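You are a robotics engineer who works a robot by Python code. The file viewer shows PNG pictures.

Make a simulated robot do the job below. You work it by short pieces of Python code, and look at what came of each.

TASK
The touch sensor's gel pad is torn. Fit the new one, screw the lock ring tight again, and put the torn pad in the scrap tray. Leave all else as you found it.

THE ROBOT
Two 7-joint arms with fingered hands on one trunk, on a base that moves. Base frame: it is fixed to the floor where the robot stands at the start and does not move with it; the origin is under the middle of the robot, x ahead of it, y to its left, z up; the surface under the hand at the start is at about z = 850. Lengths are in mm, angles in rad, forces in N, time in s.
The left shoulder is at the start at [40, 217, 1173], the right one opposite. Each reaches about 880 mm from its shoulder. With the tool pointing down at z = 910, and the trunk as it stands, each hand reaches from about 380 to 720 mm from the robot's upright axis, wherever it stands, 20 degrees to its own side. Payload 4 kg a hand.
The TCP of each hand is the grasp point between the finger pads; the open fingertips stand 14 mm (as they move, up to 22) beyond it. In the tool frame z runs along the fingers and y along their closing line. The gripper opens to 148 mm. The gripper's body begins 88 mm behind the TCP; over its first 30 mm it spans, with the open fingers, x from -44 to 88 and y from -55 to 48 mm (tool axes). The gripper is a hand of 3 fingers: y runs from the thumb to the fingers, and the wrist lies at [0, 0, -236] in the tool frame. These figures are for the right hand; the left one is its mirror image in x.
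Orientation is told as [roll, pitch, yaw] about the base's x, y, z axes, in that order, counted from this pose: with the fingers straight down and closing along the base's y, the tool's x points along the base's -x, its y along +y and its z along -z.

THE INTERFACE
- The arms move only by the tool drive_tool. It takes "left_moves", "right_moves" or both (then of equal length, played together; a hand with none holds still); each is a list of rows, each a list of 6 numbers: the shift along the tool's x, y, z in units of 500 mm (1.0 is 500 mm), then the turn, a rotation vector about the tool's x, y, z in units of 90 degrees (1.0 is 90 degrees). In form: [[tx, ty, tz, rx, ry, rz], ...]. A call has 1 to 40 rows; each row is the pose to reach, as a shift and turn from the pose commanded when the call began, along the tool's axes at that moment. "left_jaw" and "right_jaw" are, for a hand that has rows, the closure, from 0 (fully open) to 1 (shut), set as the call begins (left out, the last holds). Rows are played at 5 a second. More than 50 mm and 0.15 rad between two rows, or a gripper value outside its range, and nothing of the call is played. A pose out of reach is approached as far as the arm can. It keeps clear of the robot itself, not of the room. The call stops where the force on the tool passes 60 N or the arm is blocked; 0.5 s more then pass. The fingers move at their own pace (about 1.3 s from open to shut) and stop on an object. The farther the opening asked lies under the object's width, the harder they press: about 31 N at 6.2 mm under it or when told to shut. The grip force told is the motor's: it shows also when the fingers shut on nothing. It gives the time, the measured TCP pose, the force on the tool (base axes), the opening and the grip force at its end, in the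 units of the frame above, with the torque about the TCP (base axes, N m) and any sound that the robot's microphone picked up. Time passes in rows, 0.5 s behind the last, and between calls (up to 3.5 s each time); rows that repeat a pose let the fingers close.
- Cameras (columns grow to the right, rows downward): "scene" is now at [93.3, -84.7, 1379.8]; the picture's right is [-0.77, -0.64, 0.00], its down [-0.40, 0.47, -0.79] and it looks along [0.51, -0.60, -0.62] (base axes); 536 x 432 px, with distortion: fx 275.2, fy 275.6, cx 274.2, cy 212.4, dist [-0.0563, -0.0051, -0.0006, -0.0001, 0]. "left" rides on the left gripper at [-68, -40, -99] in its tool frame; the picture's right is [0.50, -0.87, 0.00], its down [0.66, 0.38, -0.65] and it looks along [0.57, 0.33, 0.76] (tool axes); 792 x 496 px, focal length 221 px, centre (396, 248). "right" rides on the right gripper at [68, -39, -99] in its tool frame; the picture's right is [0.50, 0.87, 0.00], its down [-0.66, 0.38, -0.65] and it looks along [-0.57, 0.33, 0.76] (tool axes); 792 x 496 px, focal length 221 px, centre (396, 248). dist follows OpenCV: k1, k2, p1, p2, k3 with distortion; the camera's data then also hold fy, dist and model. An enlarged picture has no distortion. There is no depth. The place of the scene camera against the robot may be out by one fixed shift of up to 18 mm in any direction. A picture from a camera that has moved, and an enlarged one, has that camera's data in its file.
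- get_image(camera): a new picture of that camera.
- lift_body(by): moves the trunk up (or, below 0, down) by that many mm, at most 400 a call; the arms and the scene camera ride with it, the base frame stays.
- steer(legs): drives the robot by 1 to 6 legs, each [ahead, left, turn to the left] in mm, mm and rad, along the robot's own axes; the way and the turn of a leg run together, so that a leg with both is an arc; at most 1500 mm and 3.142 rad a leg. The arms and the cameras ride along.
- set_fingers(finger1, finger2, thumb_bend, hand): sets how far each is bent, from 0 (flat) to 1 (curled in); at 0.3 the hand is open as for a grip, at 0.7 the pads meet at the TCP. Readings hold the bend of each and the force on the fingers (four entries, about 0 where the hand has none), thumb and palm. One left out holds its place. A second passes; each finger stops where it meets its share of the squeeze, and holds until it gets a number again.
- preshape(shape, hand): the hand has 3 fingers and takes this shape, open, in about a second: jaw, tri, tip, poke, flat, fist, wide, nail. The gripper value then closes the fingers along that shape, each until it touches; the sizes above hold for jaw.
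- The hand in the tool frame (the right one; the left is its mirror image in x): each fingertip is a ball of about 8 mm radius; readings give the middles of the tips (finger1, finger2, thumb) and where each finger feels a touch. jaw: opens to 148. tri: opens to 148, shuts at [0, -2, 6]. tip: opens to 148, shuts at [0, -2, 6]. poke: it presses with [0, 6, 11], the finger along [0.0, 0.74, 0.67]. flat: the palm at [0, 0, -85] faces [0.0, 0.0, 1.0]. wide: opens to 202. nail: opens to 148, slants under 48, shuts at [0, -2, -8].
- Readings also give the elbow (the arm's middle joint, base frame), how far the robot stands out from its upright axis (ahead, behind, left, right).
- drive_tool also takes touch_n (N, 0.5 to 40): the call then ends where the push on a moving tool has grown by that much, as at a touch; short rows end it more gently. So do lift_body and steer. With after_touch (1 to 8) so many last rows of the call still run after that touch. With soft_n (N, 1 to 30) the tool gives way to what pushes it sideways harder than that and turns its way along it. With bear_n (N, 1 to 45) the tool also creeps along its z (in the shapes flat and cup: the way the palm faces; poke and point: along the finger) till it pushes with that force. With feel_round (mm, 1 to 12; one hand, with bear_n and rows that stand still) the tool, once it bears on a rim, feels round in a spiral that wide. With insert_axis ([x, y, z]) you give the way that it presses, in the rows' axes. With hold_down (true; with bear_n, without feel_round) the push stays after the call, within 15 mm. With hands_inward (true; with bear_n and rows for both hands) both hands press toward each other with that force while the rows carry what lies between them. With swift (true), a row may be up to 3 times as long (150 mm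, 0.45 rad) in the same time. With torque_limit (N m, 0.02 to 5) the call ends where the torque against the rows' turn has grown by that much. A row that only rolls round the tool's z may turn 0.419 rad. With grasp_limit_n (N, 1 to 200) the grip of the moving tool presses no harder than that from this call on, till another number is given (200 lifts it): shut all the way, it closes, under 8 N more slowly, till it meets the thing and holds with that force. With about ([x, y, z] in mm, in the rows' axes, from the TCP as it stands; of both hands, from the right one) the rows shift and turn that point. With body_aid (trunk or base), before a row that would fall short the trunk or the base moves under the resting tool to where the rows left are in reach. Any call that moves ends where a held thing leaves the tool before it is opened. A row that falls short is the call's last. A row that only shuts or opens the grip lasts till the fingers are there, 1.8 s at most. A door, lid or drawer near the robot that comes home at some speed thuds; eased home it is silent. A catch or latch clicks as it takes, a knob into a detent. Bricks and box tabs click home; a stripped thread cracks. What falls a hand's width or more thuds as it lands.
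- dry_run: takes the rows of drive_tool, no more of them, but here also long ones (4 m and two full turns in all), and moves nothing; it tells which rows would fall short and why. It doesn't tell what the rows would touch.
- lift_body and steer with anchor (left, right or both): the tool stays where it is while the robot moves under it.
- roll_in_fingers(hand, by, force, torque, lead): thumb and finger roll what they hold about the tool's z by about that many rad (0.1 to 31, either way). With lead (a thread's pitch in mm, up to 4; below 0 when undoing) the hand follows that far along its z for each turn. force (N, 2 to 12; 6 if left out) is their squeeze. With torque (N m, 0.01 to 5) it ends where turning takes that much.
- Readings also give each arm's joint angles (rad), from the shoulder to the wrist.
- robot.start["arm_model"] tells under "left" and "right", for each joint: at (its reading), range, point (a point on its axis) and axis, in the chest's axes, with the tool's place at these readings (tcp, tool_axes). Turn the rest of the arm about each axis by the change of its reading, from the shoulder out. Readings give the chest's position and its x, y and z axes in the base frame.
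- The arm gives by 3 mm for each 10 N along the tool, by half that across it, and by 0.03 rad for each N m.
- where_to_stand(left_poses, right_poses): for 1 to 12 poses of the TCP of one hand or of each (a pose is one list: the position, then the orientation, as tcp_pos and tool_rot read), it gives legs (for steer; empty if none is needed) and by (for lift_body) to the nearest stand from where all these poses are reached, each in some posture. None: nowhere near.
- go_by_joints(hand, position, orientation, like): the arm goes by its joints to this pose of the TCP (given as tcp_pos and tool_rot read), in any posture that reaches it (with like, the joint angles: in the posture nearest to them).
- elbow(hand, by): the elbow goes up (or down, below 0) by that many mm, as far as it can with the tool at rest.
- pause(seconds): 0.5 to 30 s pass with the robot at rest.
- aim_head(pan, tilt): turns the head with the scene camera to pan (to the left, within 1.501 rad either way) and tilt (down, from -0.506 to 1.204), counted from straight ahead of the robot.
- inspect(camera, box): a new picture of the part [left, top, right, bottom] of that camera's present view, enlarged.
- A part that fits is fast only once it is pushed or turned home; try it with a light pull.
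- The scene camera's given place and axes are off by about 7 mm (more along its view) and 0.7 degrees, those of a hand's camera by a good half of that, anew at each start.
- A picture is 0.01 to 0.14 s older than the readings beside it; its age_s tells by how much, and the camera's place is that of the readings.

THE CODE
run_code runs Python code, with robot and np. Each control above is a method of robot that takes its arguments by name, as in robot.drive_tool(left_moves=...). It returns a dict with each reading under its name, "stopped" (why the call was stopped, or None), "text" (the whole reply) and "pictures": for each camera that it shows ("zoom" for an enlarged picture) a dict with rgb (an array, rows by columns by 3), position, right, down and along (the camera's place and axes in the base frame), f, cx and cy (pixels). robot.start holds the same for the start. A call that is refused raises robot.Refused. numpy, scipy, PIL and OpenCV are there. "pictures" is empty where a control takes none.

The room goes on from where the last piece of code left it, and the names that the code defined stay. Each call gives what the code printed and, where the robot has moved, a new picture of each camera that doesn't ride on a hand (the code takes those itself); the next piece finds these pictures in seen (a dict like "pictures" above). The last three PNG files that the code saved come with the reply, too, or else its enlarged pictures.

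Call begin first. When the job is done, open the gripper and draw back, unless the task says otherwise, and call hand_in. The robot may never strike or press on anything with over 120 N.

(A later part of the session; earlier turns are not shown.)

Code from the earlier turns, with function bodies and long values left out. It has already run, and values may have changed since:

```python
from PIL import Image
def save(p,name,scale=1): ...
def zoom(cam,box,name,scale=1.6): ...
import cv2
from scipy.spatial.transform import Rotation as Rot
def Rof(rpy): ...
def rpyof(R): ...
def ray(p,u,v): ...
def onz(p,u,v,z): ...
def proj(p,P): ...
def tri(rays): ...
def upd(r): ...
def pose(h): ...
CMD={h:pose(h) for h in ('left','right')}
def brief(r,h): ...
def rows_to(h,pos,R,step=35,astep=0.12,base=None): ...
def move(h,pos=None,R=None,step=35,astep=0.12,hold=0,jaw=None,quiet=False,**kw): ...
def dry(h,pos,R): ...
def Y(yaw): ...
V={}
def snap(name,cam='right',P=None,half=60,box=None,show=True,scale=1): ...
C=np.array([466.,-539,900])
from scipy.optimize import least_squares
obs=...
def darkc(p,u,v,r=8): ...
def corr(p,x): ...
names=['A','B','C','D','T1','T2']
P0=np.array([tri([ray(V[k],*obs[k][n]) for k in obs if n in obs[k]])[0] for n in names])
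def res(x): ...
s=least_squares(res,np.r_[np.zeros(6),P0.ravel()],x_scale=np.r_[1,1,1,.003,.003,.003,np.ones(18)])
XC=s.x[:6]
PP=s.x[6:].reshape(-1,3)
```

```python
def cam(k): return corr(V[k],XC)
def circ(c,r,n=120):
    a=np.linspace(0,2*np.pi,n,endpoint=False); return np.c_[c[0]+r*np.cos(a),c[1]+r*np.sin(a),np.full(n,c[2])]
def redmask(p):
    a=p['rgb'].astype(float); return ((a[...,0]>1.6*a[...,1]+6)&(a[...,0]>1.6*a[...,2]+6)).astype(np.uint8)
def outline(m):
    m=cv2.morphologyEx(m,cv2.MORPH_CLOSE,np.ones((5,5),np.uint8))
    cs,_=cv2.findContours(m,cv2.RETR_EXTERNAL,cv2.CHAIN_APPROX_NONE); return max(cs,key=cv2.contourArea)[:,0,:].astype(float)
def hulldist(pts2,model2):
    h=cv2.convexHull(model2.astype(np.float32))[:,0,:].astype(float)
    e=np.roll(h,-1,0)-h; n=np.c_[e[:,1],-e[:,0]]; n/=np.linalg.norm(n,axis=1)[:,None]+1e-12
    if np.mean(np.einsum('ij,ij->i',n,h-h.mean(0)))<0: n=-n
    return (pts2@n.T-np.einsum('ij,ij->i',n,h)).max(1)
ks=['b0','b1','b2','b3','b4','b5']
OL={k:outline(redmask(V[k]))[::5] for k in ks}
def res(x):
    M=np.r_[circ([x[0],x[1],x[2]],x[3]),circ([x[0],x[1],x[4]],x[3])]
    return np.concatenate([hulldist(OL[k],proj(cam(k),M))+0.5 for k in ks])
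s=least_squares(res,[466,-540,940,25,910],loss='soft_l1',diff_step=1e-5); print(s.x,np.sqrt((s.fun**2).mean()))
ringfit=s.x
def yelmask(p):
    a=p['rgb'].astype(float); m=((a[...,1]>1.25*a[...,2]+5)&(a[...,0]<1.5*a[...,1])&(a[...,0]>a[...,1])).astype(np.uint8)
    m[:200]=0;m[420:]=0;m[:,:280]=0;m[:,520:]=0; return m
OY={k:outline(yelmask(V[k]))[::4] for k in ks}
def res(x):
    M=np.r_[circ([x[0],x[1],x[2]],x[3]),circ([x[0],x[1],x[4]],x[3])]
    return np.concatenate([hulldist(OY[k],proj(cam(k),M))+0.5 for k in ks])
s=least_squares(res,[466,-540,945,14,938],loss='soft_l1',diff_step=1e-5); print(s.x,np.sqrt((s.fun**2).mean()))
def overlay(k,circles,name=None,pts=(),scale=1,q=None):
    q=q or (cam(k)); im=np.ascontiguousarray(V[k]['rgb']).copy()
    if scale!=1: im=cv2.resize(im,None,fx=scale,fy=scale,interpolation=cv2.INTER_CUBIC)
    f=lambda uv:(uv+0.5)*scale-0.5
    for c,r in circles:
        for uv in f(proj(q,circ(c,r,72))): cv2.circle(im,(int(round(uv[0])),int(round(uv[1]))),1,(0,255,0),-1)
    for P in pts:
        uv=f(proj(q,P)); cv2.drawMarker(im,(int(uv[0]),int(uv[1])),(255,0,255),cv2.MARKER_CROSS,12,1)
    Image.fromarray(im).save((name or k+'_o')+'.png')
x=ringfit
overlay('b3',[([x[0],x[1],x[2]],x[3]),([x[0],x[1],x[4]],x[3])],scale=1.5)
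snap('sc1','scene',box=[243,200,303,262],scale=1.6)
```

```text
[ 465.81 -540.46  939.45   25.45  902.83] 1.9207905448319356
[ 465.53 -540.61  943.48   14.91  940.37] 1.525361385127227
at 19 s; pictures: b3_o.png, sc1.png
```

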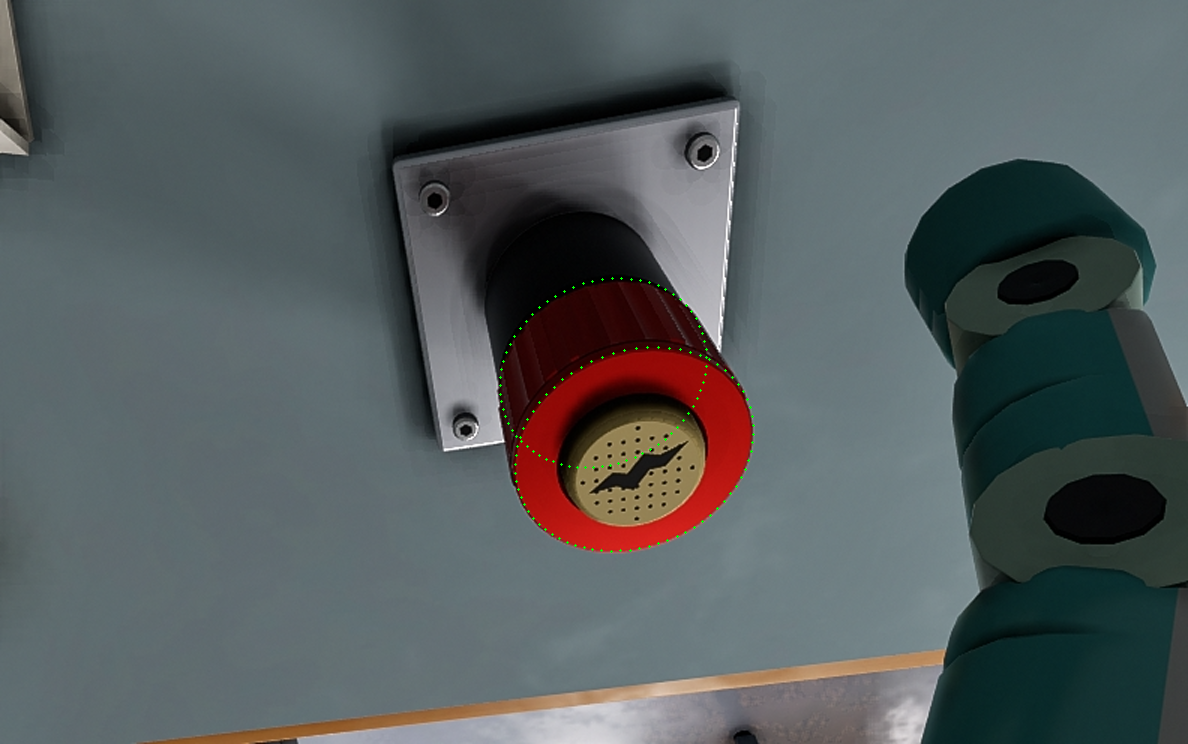

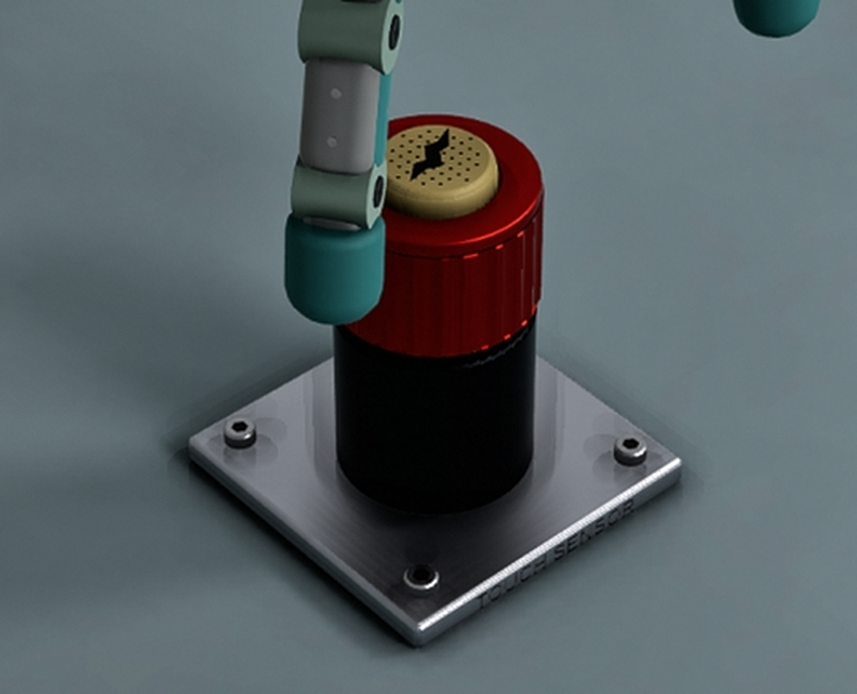

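```python
AX=np.array([465.9,-540.5])
def tcpc(h='right'):
    p=robot.get_image(camera=h)['pictures'][h]
    M=np.stack([p['right'],p['down'],p['along']],1)
    R=M@MC.T; U,_,Vt=np.linalg.svd(R); R=U@Vt
    return np.array(p['position'])-R@PC,R
MC=np.mean([V[k]['tool'][1].T@np.stack([V[k]['right'],V[k]['down'],V[k]['along']],1) for k in obs],0); print(MC*100)
PC=np.mean([V[k]['tool'][1].T@(V[k]['position']-V[k]['tool'][0]) for k in obs],0); print(PC)
move('right',[*AX,985],Y(-0.9))
r=upd(robot.preshape(shape='tri',hand='right')); print(r['right_fingertips'],r['right_opening'],r['right_bend'])
for j in (0.45,0.66):
    r=move('right',jaw=j,hold=4); print(r['right_fingertips'],r['right_opening'],r['right_bend'])
    t,R=tcpc(); print(t,rpyof(R)*1000)
snap('t1')
snap('t2','scene',box=[225,130,325,262],scale=1.6)
```

```text
[[ 50.05 -65.51 -56.59]
 [ 86.57  37.87  32.72]
 [  0.   -65.37  75.67]]
[ 68.33 -39.63 -98.99]
t 20.4 stopped: None | tcp_pos=[465.7, -539.6, 986.2] tool_rot=[-0.003, 0.001, -0.9] force=[0.2, 1.0, 0.0] torque=[-0.02, 0.01, 0.03] opening=147.8 finger_force=0.1 finger forces=[0.0, 0.0, 0.0, 0.1, 0.0, 0.0] joint angles=[-0.794, 2.051, 0.529, 1.407, -1.651, 1.578, 2.093]
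   extra {"right joints allow a turn about the tool's z of": [0.873, -5.061]}
[[71.3, 41.0, 5.8], [-70.4, 41.0, 5.6], [0.8, -82.6, 5.9]] 147.8 [0.3, 0.3, 0.3]
t 23.8 stopped: None | tcp_pos=[465.5, -539.3, 986.5] tool_rot=[-0.003, 0.001, -0.9] force=[-1.0, 0.5, 0.1] torque=[-0.04, 0.0, 0.02] opening=81.7 finger_force=0.1 finger forces=[0.0, 0.0, 0.1, 0.1, 0.1, 0.0] joint angles=[-0.792, 2.051, 0.529, 1.408, -1.653, 1.578, 2.093]
   extra {'left_mean force': [0.09, -0.09, -0.07], 'right_mean force': [-0.1, 0.21, 0.1], "right joints allow a turn about the tool's z of": [0.873, -5.061]}
[[42.4, 23.7, 6.0], [-41.6, 23.0, 6.1], [-0.1, -48.8, 6.1]] 81.7 [0.48, 0.48, 0.48]
[ 466.14 -538.97  987.7 ] [  -1.88   -1.04 -899.75]
t 25.6 stopped: None | tcp_pos=[465.5, -539.3, 986.5] tool_rot=[-0.003, 0.001, -0.9] force=[0.5, 0.4, 0.2] torque=[0.0, 0.0, -0.01] opening=49.3 finger_force=0.0 finger forces=[0.0, 0.1, 0.0, 0.1, 0.1, 0.1] joint angles=[-0.792, 2.051, 0.529, 1.408, -1.653, 1.578, 2.093]
   extra {'left_mean force': [0.2, 0.18, -0.02], 'right_mean force': [-0.21, -0.09, 0.05], "right joints allow a turn about the tool's z of": [0.873, -5.061]}
[[27.5, 16.4, 6.5], [-28.0, 16.0, 4.6], [0.3, -32.5, 6.6]] 49.3 [0.57, 0.57, 0.56]
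[ 466.14 -538.97  987.7 ] [  -1.88   -1.04 -899.75]
at 26 s; pictures: scene, t1.png, t2.png
```

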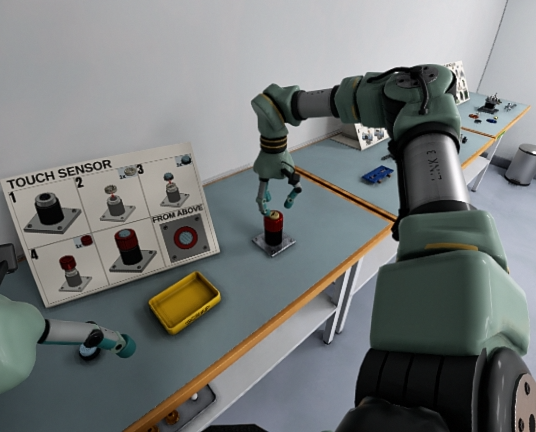

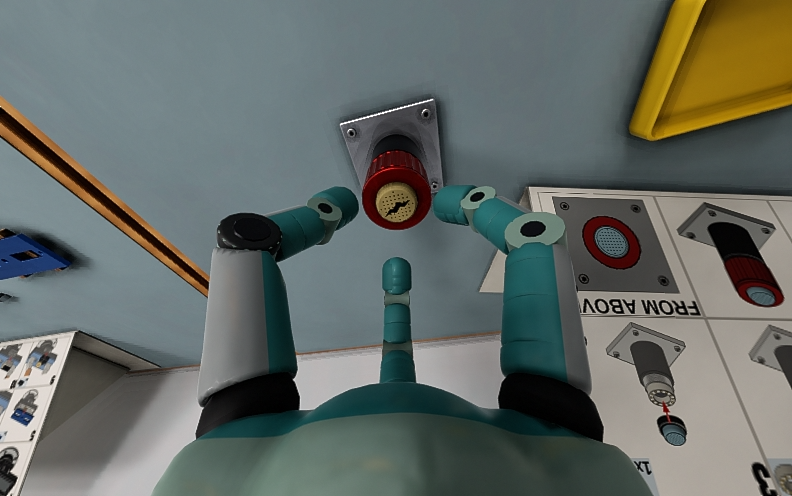

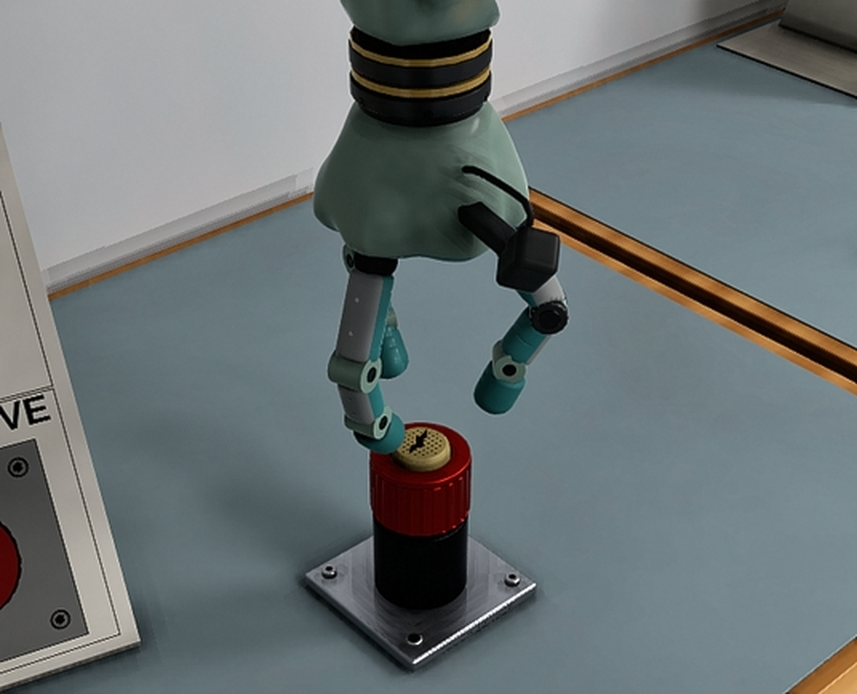

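```python
def sync(h='right',pr=True):
    t,R=tcpc(h); CMD[h]=(t,R)
    if pr: print('cam tcp',t,rpyof(R)*1000)
    return t,R
def goto(pos,R=None,h='right',tol=0.4,n=2,**kw):
    R=CMD[h][1] if R is None else R
    r=move(h,pos,R,quiet=True,**kw)
    for i in range(n):
        if r['stopped']: break
        t,Rm=sync(h,False)
        if np.linalg.norm(t-pos)<tol and np.linalg.norm(Rot.from_matrix(Rm.T@R).as_rotvec())<0.003: break
        r=move(h,pos,R,quiet=True)
    t,Rm=tcpc(h); print('at',t,rpyof(Rm)*1000,'read',r[h+'_tcp_pos'],'F',r[h+'_force'],'open',r[h+'_opening'],'stop',r['stopped'])
    return r
PARK=np.array([395.,-415])
sync()
goto(np.array([*PARK,985]),Y(0))
goto(np.array([*PARK,885]),Y(0))
r=move('right',[*PARK,850],step=1.5,touch_n=2.5); print(r['text'][:200]); sync(); print(r['right_fingertips'])
r=upd(robot.pause(seconds=1)); brief(r,'right')
snap('t1')
```

```text
cam tcp [ 466.14 -538.97  987.7 ] [  -1.88   -1.04 -899.75]
at [ 395.13 -413.95  984.98] [ 0.59 -5.07 -4.88] read [394.4, -413.1, 984.3] F [-0.7, 0.7, 0.8] open 49.3 stop None
at [ 394.6  -412.18  884.91] [-1.75  0.41  2.41] read [395.1, -413.9, 884.0] F [0.7, 0.6, 0.2] open 49.1 stop None
t 36.1 stopped: stopped in row 15 (right hand): the force on the tool changed by as much as was asked; the commanded pose now lies on the row's line, as far along as the tool got | tcp_pos=[396.4, -413.7, 865.3] tool_rot=[0.0, 0.002, 0.003] force=[-0.1, -0.9, 0.3] torque=[-0.02, -0.01, -0.01] opening=50.6 finger_force=0.1 finger forces=[0.0, 0.1, 0.1, 0.0, 0.0, 0.0] joint angles=[-0.929, 2.014, 0.473, 1.988, -1.845, 1.187, 1.944]
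   extra {"right joints allow a turn about the tool's z of": [1.047, -4.887], 'stopped in row 15 (right hand)': "the force on the tool changed by as much as was asked; the commanded pose now lies on the row's line, as far along as the tool got"}
time: 36.1
left_tcp_pos: [313.5, -20.3, 1099.2]
left_tool_rot: [0.002, 0.001, 0.003]
left_force: [0.3, 0.3, 0.4]
left_torque: [-0.04, 0.03, 0.0]
left_opening: 148.0
left_finger_force: 0.0
left_shape: 
cam tcp [ 395.75 -412.89  866.12] [0.14 1.42 1.  ]
[[28.8, 17.2, 6.0], [-29.1, 17.0, 6.3], [0.3, -32.5, 6.6]]
t 37.1 stopped: None | tcp_pos=[396.3, -413.4, 865.7] tool_rot=[-0.002, 0.0, 0.003] force=[1.0, 0.4, -0.1] torque=[-0.01, 0.03, -0.01] opening=50.6 finger_force=0.1 finger forces=[0.0, 0.0, 0.1, 0.1, 0.0, 0.1] joint angles=[-0.929, 2.016, 0.473, 1.988, -1.847, 1.187, 1.944]
   extra {'left_mean force': [-0.05, 0.4, -0.03], 'right_mean force': [0.3, -0.05, 0.09]}
at 37 s; pictures: scene, t1.png
```

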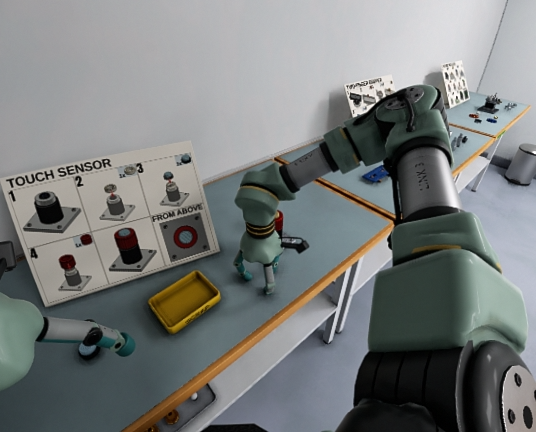

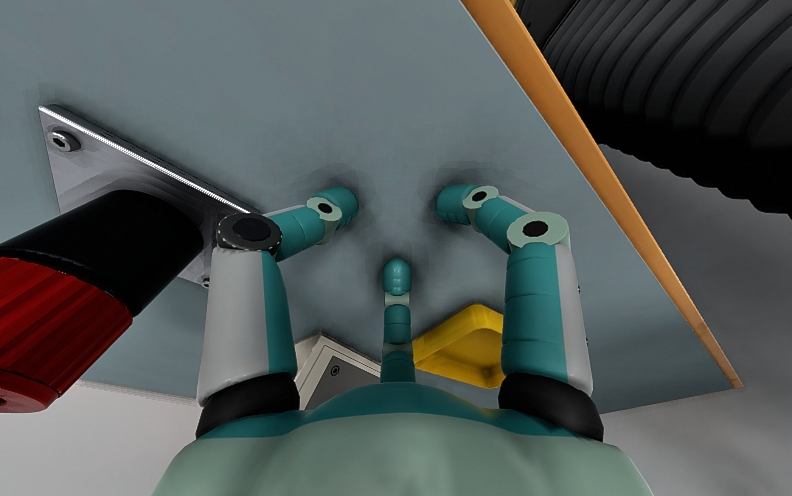

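```python
snap('d0',box=[0,80,260,245])
snap('d1',box=[0,170,400,420],show=False)
x=ringfit
overlay('d1',[([x[0],x[1],x[2]],x[3]),([x[0],x[1],x[4]],x[3])],scale=1.5)
print(proj(cam('d0'),PP[:4]))
move('right',[*PARK,900])
move('right',[*PARK,985]); sync()
```

```text
[[184.65 172.1 ]
 [700.03 417.9 ]
 [625.83 608.73]
 [236.72 464.52]]
t 38.0 stopped: None | tcp_pos=[394.7, -415.0, 898.8] tool_rot=[0.0, 0.0, 0.003] force=[-0.1, -0.1, 0.1] torque=[0.02, -0.02, 0.04] opening=50.6 finger_force=0.2 finger forces=[0.1, 0.0, 0.1, 0.1, 0.1, 0.0] joint angles=[-0.81, 2.0, 0.449, 2.009, -1.819, 1.276, 1.885]
   extra {"right joints allow a turn about the tool's z of": [1.222, -4.887]}
t 39.2 stopped: None | tcp_pos=[394.1, -413.9, 985.7] tool_rot=[0.0, 0.0, 0.003] force=[1.0, 0.4, -1.3] torque=[0.04, 0.05, 0.01] opening=50.6 finger_force=0.0 finger forces=[0.0, 0.0, 0.1, 0.1, 0.1, 0.1] joint angles=[-0.567, 2.012, 0.445, 2.004, -1.738, 1.513, 1.738]
   extra {"right joints allow a turn about the tool's z of": [1.222, -4.712]}
cam tcp [ 393.67 -414.24  985.46] [-2.59  2.1   1.34]
at 39 s; pictures: scene, d0.png, d1_o.png
```

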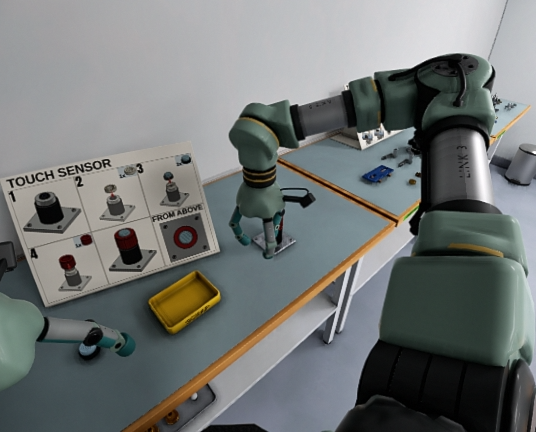

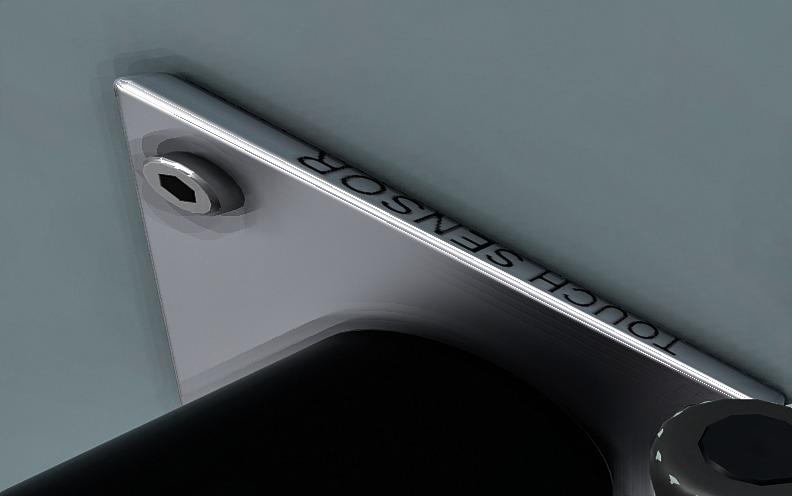

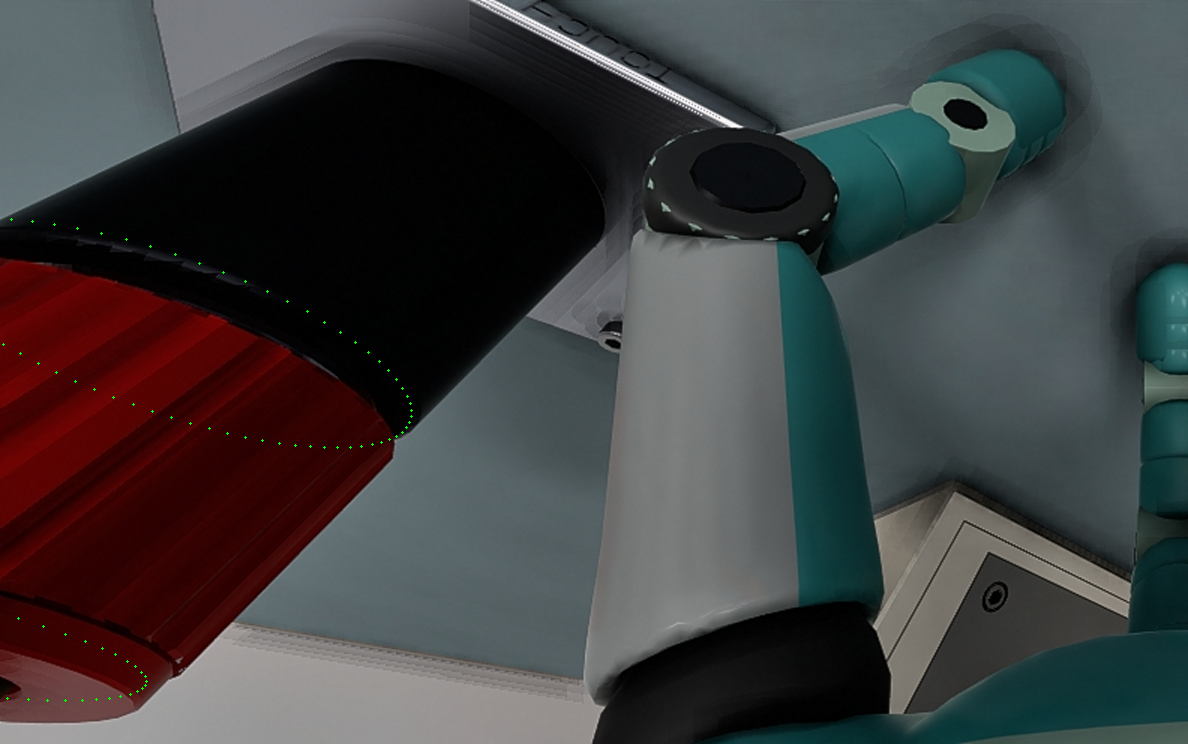

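```python
obs['d0']=dict(A=(178,188)); obs['d1']=dict(C=(408.7,228.7))
ks_all=list(obs)
def bundle():
    nk=len(obs)
    def res(x):
        out=[]
        for j,k in enumerate(obs):
            q=corr(V[k],x); q['position']=q['position']+x[24+6*j:27+6*j]
            Rr=Rot.from_rotvec(x[27+6*j:30+6*j]).as_matrix()
            for a in ('right','down','along'): q[a]=Rr@q[a]
            for n,uv in obs[k].items():
                i=names.index(n); out+=list((proj(q,x[6+3*i:9+3*i])-np.array(uv))/0.7)
            out+=list(x[24+6*j:27+6*j]/0.3)+list(x[27+6*j:30+6*j]/0.001)
        zs=x[8:18:3]
        return np.r_[out,x[:3]/3,x[3:6]/0.006,(zs.mean()-859.5)/1.0,(zs-zs.mean())/0.2]
    s=least_squares(res,np.r_[XC,PP.ravel(),np.zeros(6*nk)],x_scale='jac')
    return s
s=bundle(); XC=s.x[:6]; PP=s.x[6:24].reshape(-1,3); print(XC[:3],XC[3:]*1000); print(PP,PP[:4].mean(0)); print(np.sqrt((s.fun**2).mean())); print(s.x[24:].reshape(-1,6)*[1,1,1,1000,1000,1000])
def res(x):
    M=np.r_[circ([x[0],x[1],x[2]],x[3]),circ([x[0],x[1],x[4]],x[3])]
    return np.concatenate([hulldist(OL[k],proj(cam(k),M))+0.5 for k in ks])
s=least_squares(res,[466,-540,940,25,910],loss='soft_l1',diff_step=1e-5); print(s.x,np.sqrt((s.fun**2).mean())); x=ringfit=s.x
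overlay('d1',[([x[0],x[1],x[2]],x[3]),([x[0],x[1],x[4]],x[3])],scale=1.5)
```

```text
[-0.96 -0.65 -1.27] [-1.51  1.61  9.24]
[[ 425.91 -569.42  859.44]
 [ 436.9  -500.25  859.4 ]
 [ 506.07 -511.23  859.48]
 [ 495.04 -580.34  859.43]
 [ 470.82 -551.49  947.45]
 [ 464.45 -529.84  947.5 ]] [ 465.98 -540.31  859.44]
0.5254040526649678
[[-0.05 -0.3  -0.09 -0.91 -0.09 -0.46]
 [ 0.09 -0.03  0.21  0.27  0.11 -0.05]
 [ 0.38 -0.09 -0.13 -0.34 -0.71 -0.31]
 [-0.12  0.04  0.05  0.2   0.34 -0.05]
 [ 0.05 -0.24 -0.08 -0.5  -0.09  0.4 ]
 [-0.19  0.66  0.38  1.24 -0.2   0.77]
 [ 0.1   0.06 -0.15  0.56 -0.42 -0.08]
 [-0.18 -0.09 -0.06 -0.03  0.28 -0.33]
 [-0.08 -0.   -0.14  0.09  0.38 -0.06]]
[ 465.76 -540.4   941.13   25.28  904.58] 2.0369770515274337
at 39 s; pictures: d1_o.png
```

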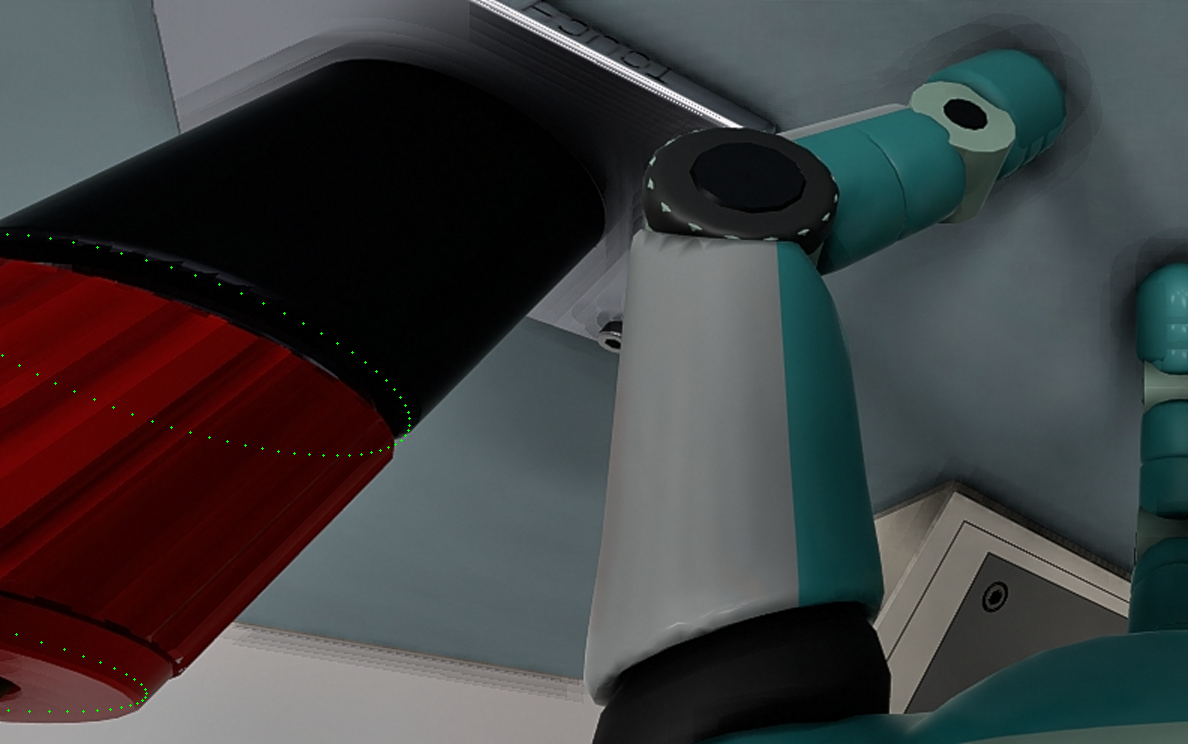

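```python
AX=np.array([465.9,-540.4])
move('right',[*AX,985],Y(-1.3),jaw=0.45,quiet=True); sync()
goto(np.array([*AX,960]),Y(-1.3),n=1)
goto(np.array([*AX,929]),Y(-1.3),n=1,step=10,touch_n=5)
snap('g0',box=[236,140,556,340],show=False)
t,R=tcpc()
overlay('g0',[([t[0],t[1],942],25.3),([t[0],t[1],907],25.3)],scale=1.5)
snap('t2','scene',box=[235,180,315,262],scale=1.6)
```

```text
cam tcp [ 466.15 -542.13  983.96] [    1.56    -1.32 -1301.81]
at [ 466.98 -538.77  961.35] [    2.72    -0.46 -1300.91] read [466.7, -539.0, 961.0] F [0.2, 0.4, 0.4] open 81.3 stop None
at [ 467.16 -541.03  929.12] [    1.18    -0.96 -1293.44] read [466.4, -540.8, 928.9] F [0.8, -0.2, 0.0] open 81.3 stop None
at 46 s; pictures: scene, g0_o.png, t2.png
```

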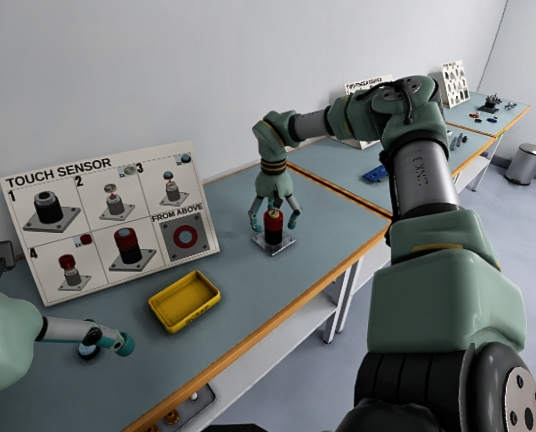

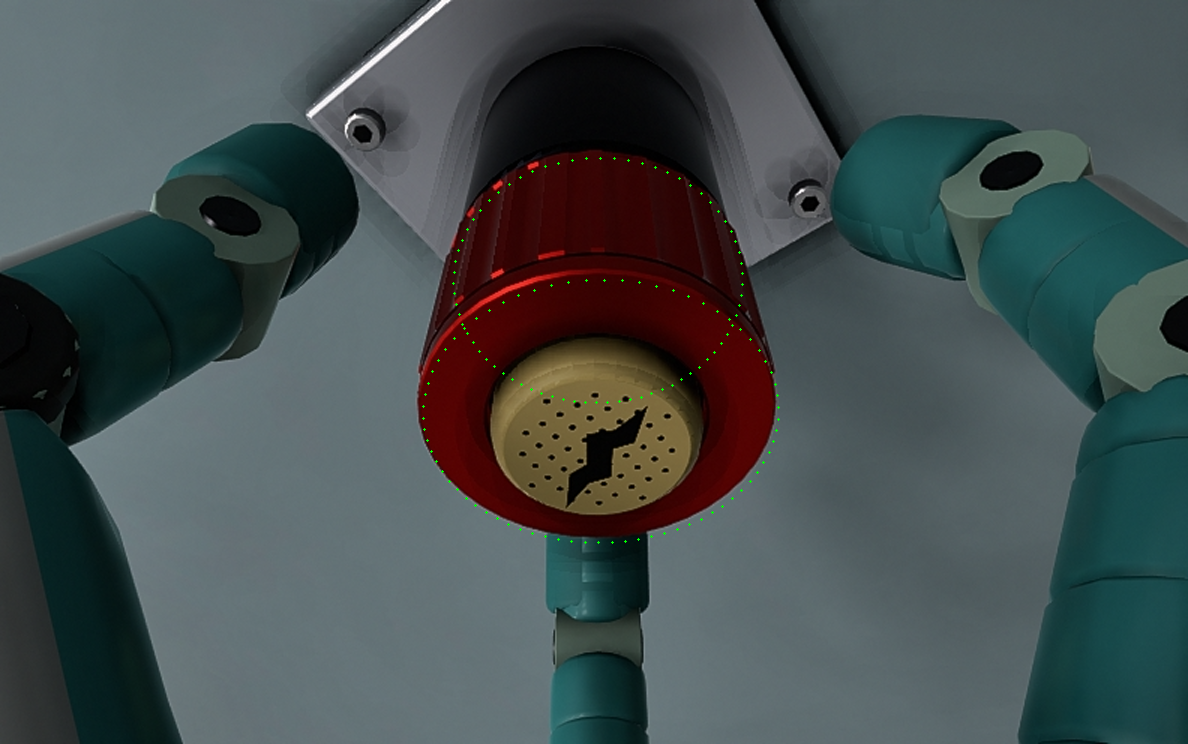

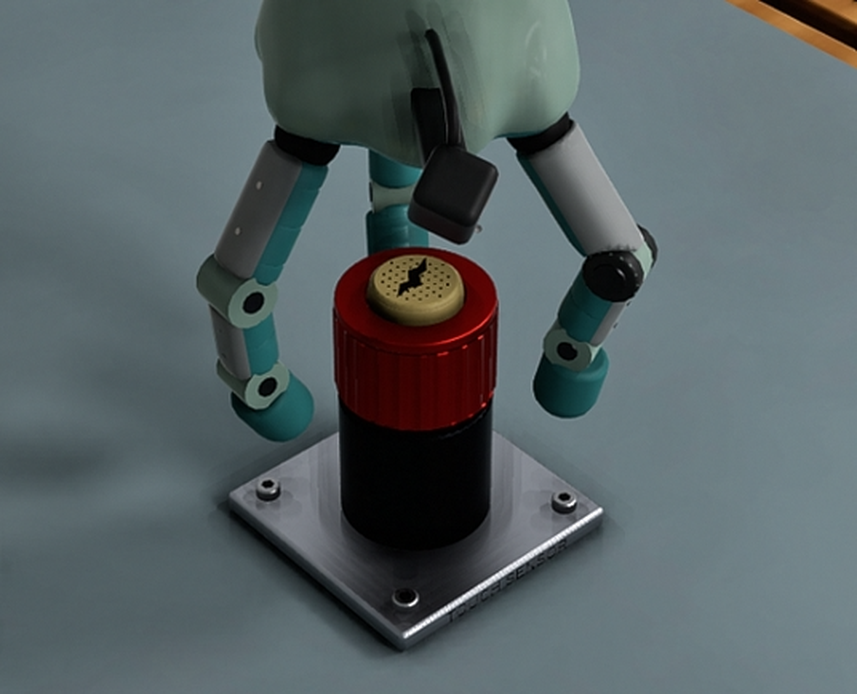

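```python
def fm(sec=0.6,h='right',pr=True):
    r=upd(robot.pause(seconds=sec))
    F=np.array(r.get(h+'_mean force',r[h+'_force']))
    if pr: print('F',F,'T',r[h+'_torque'],'tcp',r[h+'_tcp_pos'],r[h+'_tool_rot'],'open',r[h+'_opening'],'grip',r[h+'_finger_force'],r[h+'_finger forces'][:5],r[h+'_fingertips'])
    return F,r
def rel(d=(0,0,0),dyaw=0,h='right',**kw):
    p,R=CMD[h]; return move(h,p+np.array(d,float),Rot.from_euler('z',dyaw).as_matrix()@R,**kw)
rel([-0.8,0.5,0],quiet=True)
r=move('right',jaw=1.0,hold=8,grasp_limit_n=12); print(r['text'])
fm()
```

```text
t 50.4 stopped: None | tcp_pos=[465.7, -540.9, 927.7] tool_rot=[0.0, 0.0, -1.293] force=[-0.7, -1.2, 0.9] torque=[-0.04, 0.0, 0.01] opening=47.4 finger_force=11.7 finger forces=[9.9, 10.4, 0.0, 0.0, 10.7, 0.0] joint angles=[-0.897, 2.051, 0.496, 1.422, -1.585, 1.396, 2.559]
   extra {'left_mean force': [0.06, -0.03, -0.02], 'right_mean force': [-0.07, -0.61, -0.05], 'right_touch': [[22.7, 13.3, 5.6], [-22.7, 13.2, 6.5], [0.9, -24.0, 5.0]], "right joints allow a turn about the tool's z of": [0.349, -5.411]}
time: 50.4
left_tcp_pos: [313.2, -20.2, 1099.4]
left_tool_rot: [0.002, -0.001, 0.003]
left_force: [0.6, -0.6, 0.4]
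left_mean force: [0.06, -0.03, -0.02]
left_torque: [-0.01, 0.0, -0.01]
left_opening: 148.0
left_finger_force: 0.1
left_shape: jaw
left_bend: [0.3, 0.3, 0.3]
left_finger forces: [0.0, 0.1, 0.1, 0.0, 0.0, 0.0]
left_fingertips: [[-70.9, 40.8, 5.7], [71.5, 39.9, 5.6], [0.0, -82.6, 5.0]]
left_joint angles: [2.457, 0.138, -1.927, 2.044, -1.15, 1.29, -0.387]
left_elbow: [279.6, 240.8, 1445.4]
right_tcp_pos: [465.7, -540.9, 927.7]
right_tool_rot: [0.0, 0.0, -1.293]
right_force: [-0.7, -1.2, 0.9]
right_mean force: [-0.07, -0.61, -0.05]
right_torque: [-0.04, 0.0, 0.01]
right_opening: 47.4
right_finger_force: 11.7
right_shape: tri
right_bend: [0.58, 0.58, 0.57]
right_finger forces: [9.9, 10.4, 0.0, 0.0, 10.7, 0.0]
right_fingertips: [[27.3, 16.2, 5.9], [-26.5, 14.6, 6.2], [-0.2, -30.3, 5.2]]
right_touch: [[22.7, 13.3, 5.6], [-22.7, 13.2, 6.5], [0.9, -24.0, 5.0]]
right_joint angles: [-0.897, 2.051, 0.496, 1.422, -1.585, 1.396, 2.559]
right_elbow: [194.8, -534.6, 1262.8]
right joints allow a turn about the tool's z of: [0.349, -5.411]
trunk travel left (down, up): [-341.0, 165.0]
robot x, y, heading: [-0.9, 0.1, 0.004]
stands out: [522.0, 276.0, 308.0, 617.0]
chest position: [4.4, -2.6, 1168.2]
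chest axes: [[1.0, 0.0, -0.0038], [0.0, 1.0, 0.0025], [0.0038, -0.0025, 1.0]]
head pan, tilt: [-0.873, 0.66]
F [-0.61 -1.52  0.16] T [0.04, -0.02, 0.05] tcp [465.8, -540.9, 927.7] [0.0, 0.0, -1.293] open 47.4 grip 11.9 [9.9, 10.3, 0.1, 0.0, 10.8] [[27.3, 16.2, 5.9], [-26.5, 14.6, 6.2], [-0.2, -30.3, 5.2]]
at 51 s; pictures: scene
```

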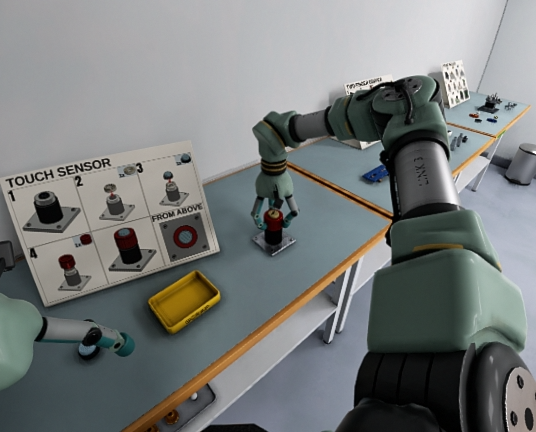

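```python
r=move('right',jaw=1.0,hold=4,grasp_limit_n=32,quiet=True); fm()
snap('u0',box=[276,130,516,330],show=False)
for i in range(14):
    r=rel(dyaw=0.015,quiet=True)
    print(i,r['right_tool_rot'][2],r['right_torque'],r['right_force'],r['right_finger_force'],r['stopped'],[k for k in r if 'sound' in k or 'hear' in k])
    if abs(r['right_torque'][2])>1.6 or r['stopped']: break
snap('u1',box=[276,130,516,330],show=False)
Image.fromarray(np.vstack([V['u0']['rgb'],V['u1']['rgb']])).save('u.png')
```

```text
F [-0.41 -1.9   0.05] T [-0.01, 0.0, 0.02] tcp [465.8, -541.1, 927.4] [0.0, 0.002, -1.293] open 47.0 grip 30.9 [27.0, 27.0, 0.1, 0.1, 28.5] [[26.7, 14.5, 5.5], [-25.4, 15.2, 4.9], [-0.2, -30.3, 5.2]]
0 -1.283 [0.0, -0.04, -0.02] [-0.6, -1.0, -1.9] 30.9 None []
1 -1.268 [-0.04, -0.01, -0.1] [-0.3, -0.4, -2.1] 30.8 None []
2 -1.257 [0.01, -0.07, -0.21] [-0.6, 0.0, -3.3] 31.0 None []
3 -1.246 [0.01, -0.05, -0.25] [-1.1, 0.1, -3.2] 31.5 None []
4 -1.229 [-0.02, 0.02, -0.33] [0.3, -1.0, -3.9] 30.6 None []
5 -1.221 [-0.06, -0.02, -0.33] [0.4, -1.5, -3.6] 30.9 None []
6 -1.202 [-0.04, 0.02, -0.34] [-0.7, -2.9, -3.5] 31.1 None []
7 -1.191 [-0.05, 0.01, -0.4] [0.3, -3.5, -2.3] 30.9 None []
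8 -1.174 [-0.03, 0.0, -0.36] [1.8, -2.9, -3.4] 31.2 None []
9 -1.159 [-0.04, -0.01, -0.32] [1.1, -2.2, -3.2] 30.7 None []
10 -1.141 [-0.07, 0.06, -0.34] [0.7, -2.9, -3.1] 31.1 None []
11 -1.125 [-0.04, 0.04, -0.32] [0.4, -2.6, -2.4] 30.5 None []
12 -1.11 [-0.03, 0.0, -0.27] [1.0, -3.4, -2.9] 30.2 None []
13 -1.098 [-0.05, 0.0, -0.27] [0.6, -3.4, -1.6] 30.6 None []
at 62 s; pictures: scene, u.png
```

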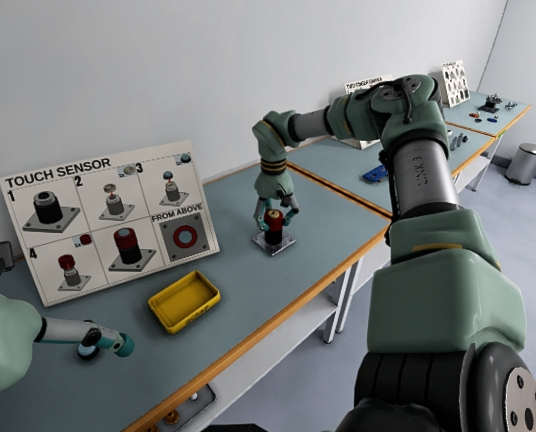

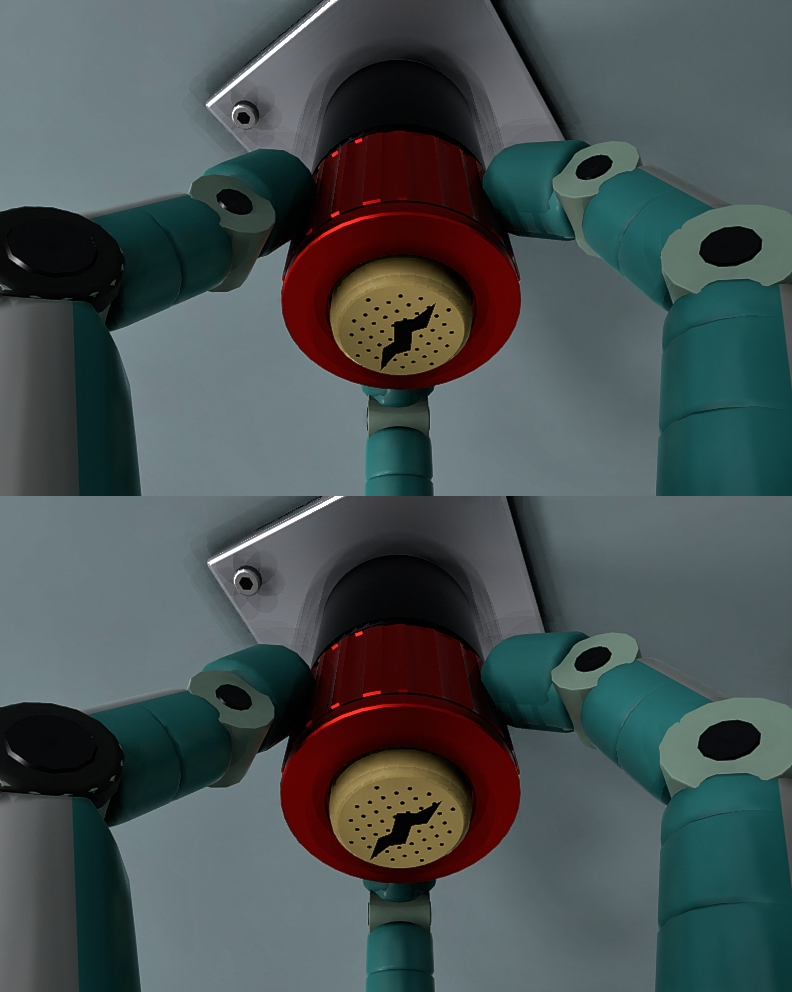

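```python
TURN=0.21
def turn(d,dz=0,dxy=(0,0),pr=True,**kw):
    global TURN
    y0=rpyof(CMD['right'][1])[2]
    r=rel([dxy[0],dxy[1],dz],dyaw=d,quiet=True,hold=kw.pop('hold',2),astep=kw.pop('astep',0.2),**kw)
    y1=rpyof(CMD['right'][1])[2]; dd=(y1-y0-d+np.pi)%(2*np.pi)-np.pi+d; TURN+=dd
    if pr: print(f"turn {TURN:.2f}",r['right_tcp_pos'],r['right_tool_rot'],'T',r['right_torque'],'F',r.get('right_mean force',r['right_force']),r['right_finger_force'],r['right_opening'],r['stopped'],{k:r[k] for k in r if k not in robot.start and 'mean' not in k and 'touch' not in k and 'allow' not in k})
    return r
for d in [0.05]*6+[0.1]*3:
    r=turn(d)
for i in range(3):
    r=turn(0.4,dz=0.12)
    if r['stopped'] or np.abs(r['right_force']).max()>15: break
snap('u2',box=[276,130,516,330])
```

```text
turn 0.26 [465.3, -539.6, 928.1] [-0.002, 0.007, -1.048] T [-0.02, 0.03, -0.28] F [1.04, -2.67, -2.57] 31.6 46.6 None {}
turn 0.31 [465.4, -539.7, 928.1] [0.001, 0.007, -0.993] T [-0.04, 0.06, -0.22] F [0.71, -3.29, -2.91] 31.5 46.5 None {}
turn 0.36 [465.4, -539.6, 928.2] [0.001, 0.009, -0.944] T [-0.06, 0.01, -0.14] F [0.22, -3.4, -3.18] 30.7 46.5 None {}
turn 0.41 [465.3, -539.5, 928.2] [0.001, 0.006, -0.885] T [-0.03, 0.0, -0.13] F [2.02, -4.67, -3.02] 31.1 46.5 None {}
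turn 0.46 [465.4, -539.5, 928.2] [0.002, 0.004, -0.839] T [-0.04, 0.03, -0.04] F [2.56, -4.7, -3.02] 31.4 46.5 None {}
turn 0.51 [465.5, -539.4, 928.2] [0.001, 0.003, -0.792] T [-0.01, 0.03, -0.06] F [1.27, -3.56, -3.88] 31.1 46.9 None {}
turn 0.61 [465.6, -539.4, 928.2] [0.0, 0.005, -0.686] T [-0.05, 0.05, -0.02] F [0.71, -3.29, -3.13] 31.0 46.9 None {}
turn 0.71 [465.6, -539.2, 928.2] [0.0, 0.004, -0.59] T [-0.01, 0.01, -0.03] F [1.74, -3.97, -3.33] 31.4 46.9 None {}
turn 0.81 [465.6, -539.3, 928.3] [0.003, 0.003, -0.488] T [-0.03, 0.04, -0.04] F [0.95, -3.51, -3.36] 30.5 46.9 None {}
turn 1.21 [466.7, -540.5, 928.1] [0.002, -0.001, -0.091] T [-0.04, 0.01, -0.04] F [1.64, -2.47, -4.15] 31.0 46.5 None {}
turn 1.61 [466.8, -540.4, 928.2] [0.002, 0.001, 0.316] T [-0.03, 0.0, -0.02] F [2.5, -2.34, -3.87] 30.8 46.5 None {}
turn 2.01 [466.9, -540.0, 928.3] [0.002, 0.002, 0.718] T [-0.05, -0.01, -0.04] F [1.67, -1.94, -3.32] 31.1 46.5 None {}
at 72 s; pictures: scene, u2.png
```

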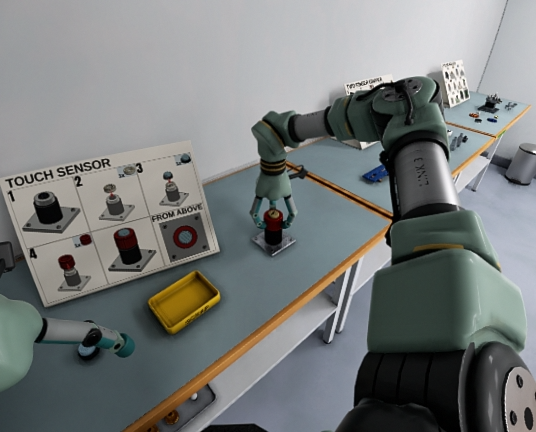

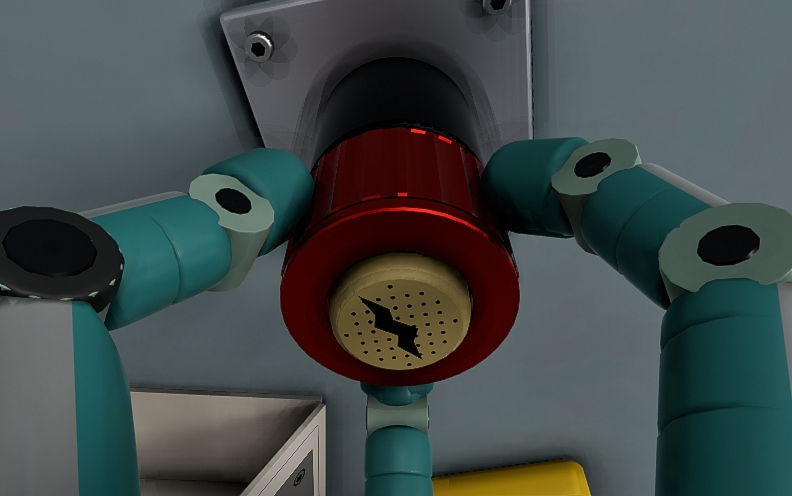

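```python
F=np.array([1.67,-1.94,-3.32])
YAW=0.72
def stroke(y_end,step=0.4,fz=-2.5,lead=2.0,tq=0.25):
    global F,YAW
    while abs(y_end-YAW)>0.01:
        d=float(np.clip(y_end-YAW,-step,step))
        dz=lead*d/(2*np.pi)+np.clip((F[2]-fz)*0.15,-0.6,0.6)
        r=turn(d,dz=dz,dxy=np.clip(F[:2]*0.08,-0.4,0.4)); YAW+=d
        F=np.array(r.get('right_mean force',r['right_force']))
        if r['stopped'] or np.abs(F).max()>15 or abs(r['right_torque'][2])>tq: print('break'); break
stroke(3.9)
snap('u2',box=[276,130,516,330])
```

```text
turn 2.41 [466.8, -540.0, 928.4] [0.003, -0.002, 1.116] T [-0.03, 0.02, -0.01] F [1.63, -0.01, -3.64] 30.9 46.5 None {}
turn 2.81 [466.5, -540.0, 928.5] [0.003, -0.001, 1.512] T [-0.02, -0.03, -0.02] F [2.57, 1.89, -2.98] 30.6 46.5 None {}
turn 3.21 [465.9, -539.0, 929.7] [0.003, -0.004, 1.91] T [-0.1, -0.07, -0.01] F [0.51, 0.95, -3.3] 30.8 46.5 None {}
turn 3.61 [465.6, -539.0, 929.8] [-0.005, -0.003, 2.311] T [-0.05, -0.04, -0.06] F [0.53, 0.96, -3.21] 31.1 46.6 None {}
turn 4.01 [465.6, -539.0, 929.7] [-0.003, -0.003, 2.713] T [-0.11, -0.03, -0.04] F [0.3, 0.45, -1.05] 31.5 46.6 None {}
turn 4.41 [465.4, -539.1, 930.0] [-0.004, -0.004, 3.112] T [-0.06, -0.01, -0.02] F [-0.52, 0.01, -2.22] 30.6 46.6 None {}
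turn 4.81 [465.4, -539.2, 930.1] [-0.003, -0.001, -2.77] T [-0.07, -0.06, -0.04] F [-1.83, -0.71, -3.46] 30.6 46.5 None {}
turn 5.19 [466.7, -539.6, 929.4] [-0.003, -0.002, -2.393] T [-0.03, -0.04, -0.05] F [-1.28, -0.86, -2.5] 31.1 46.5 None {}
at 81 s; pictures: scene, u2.png
```

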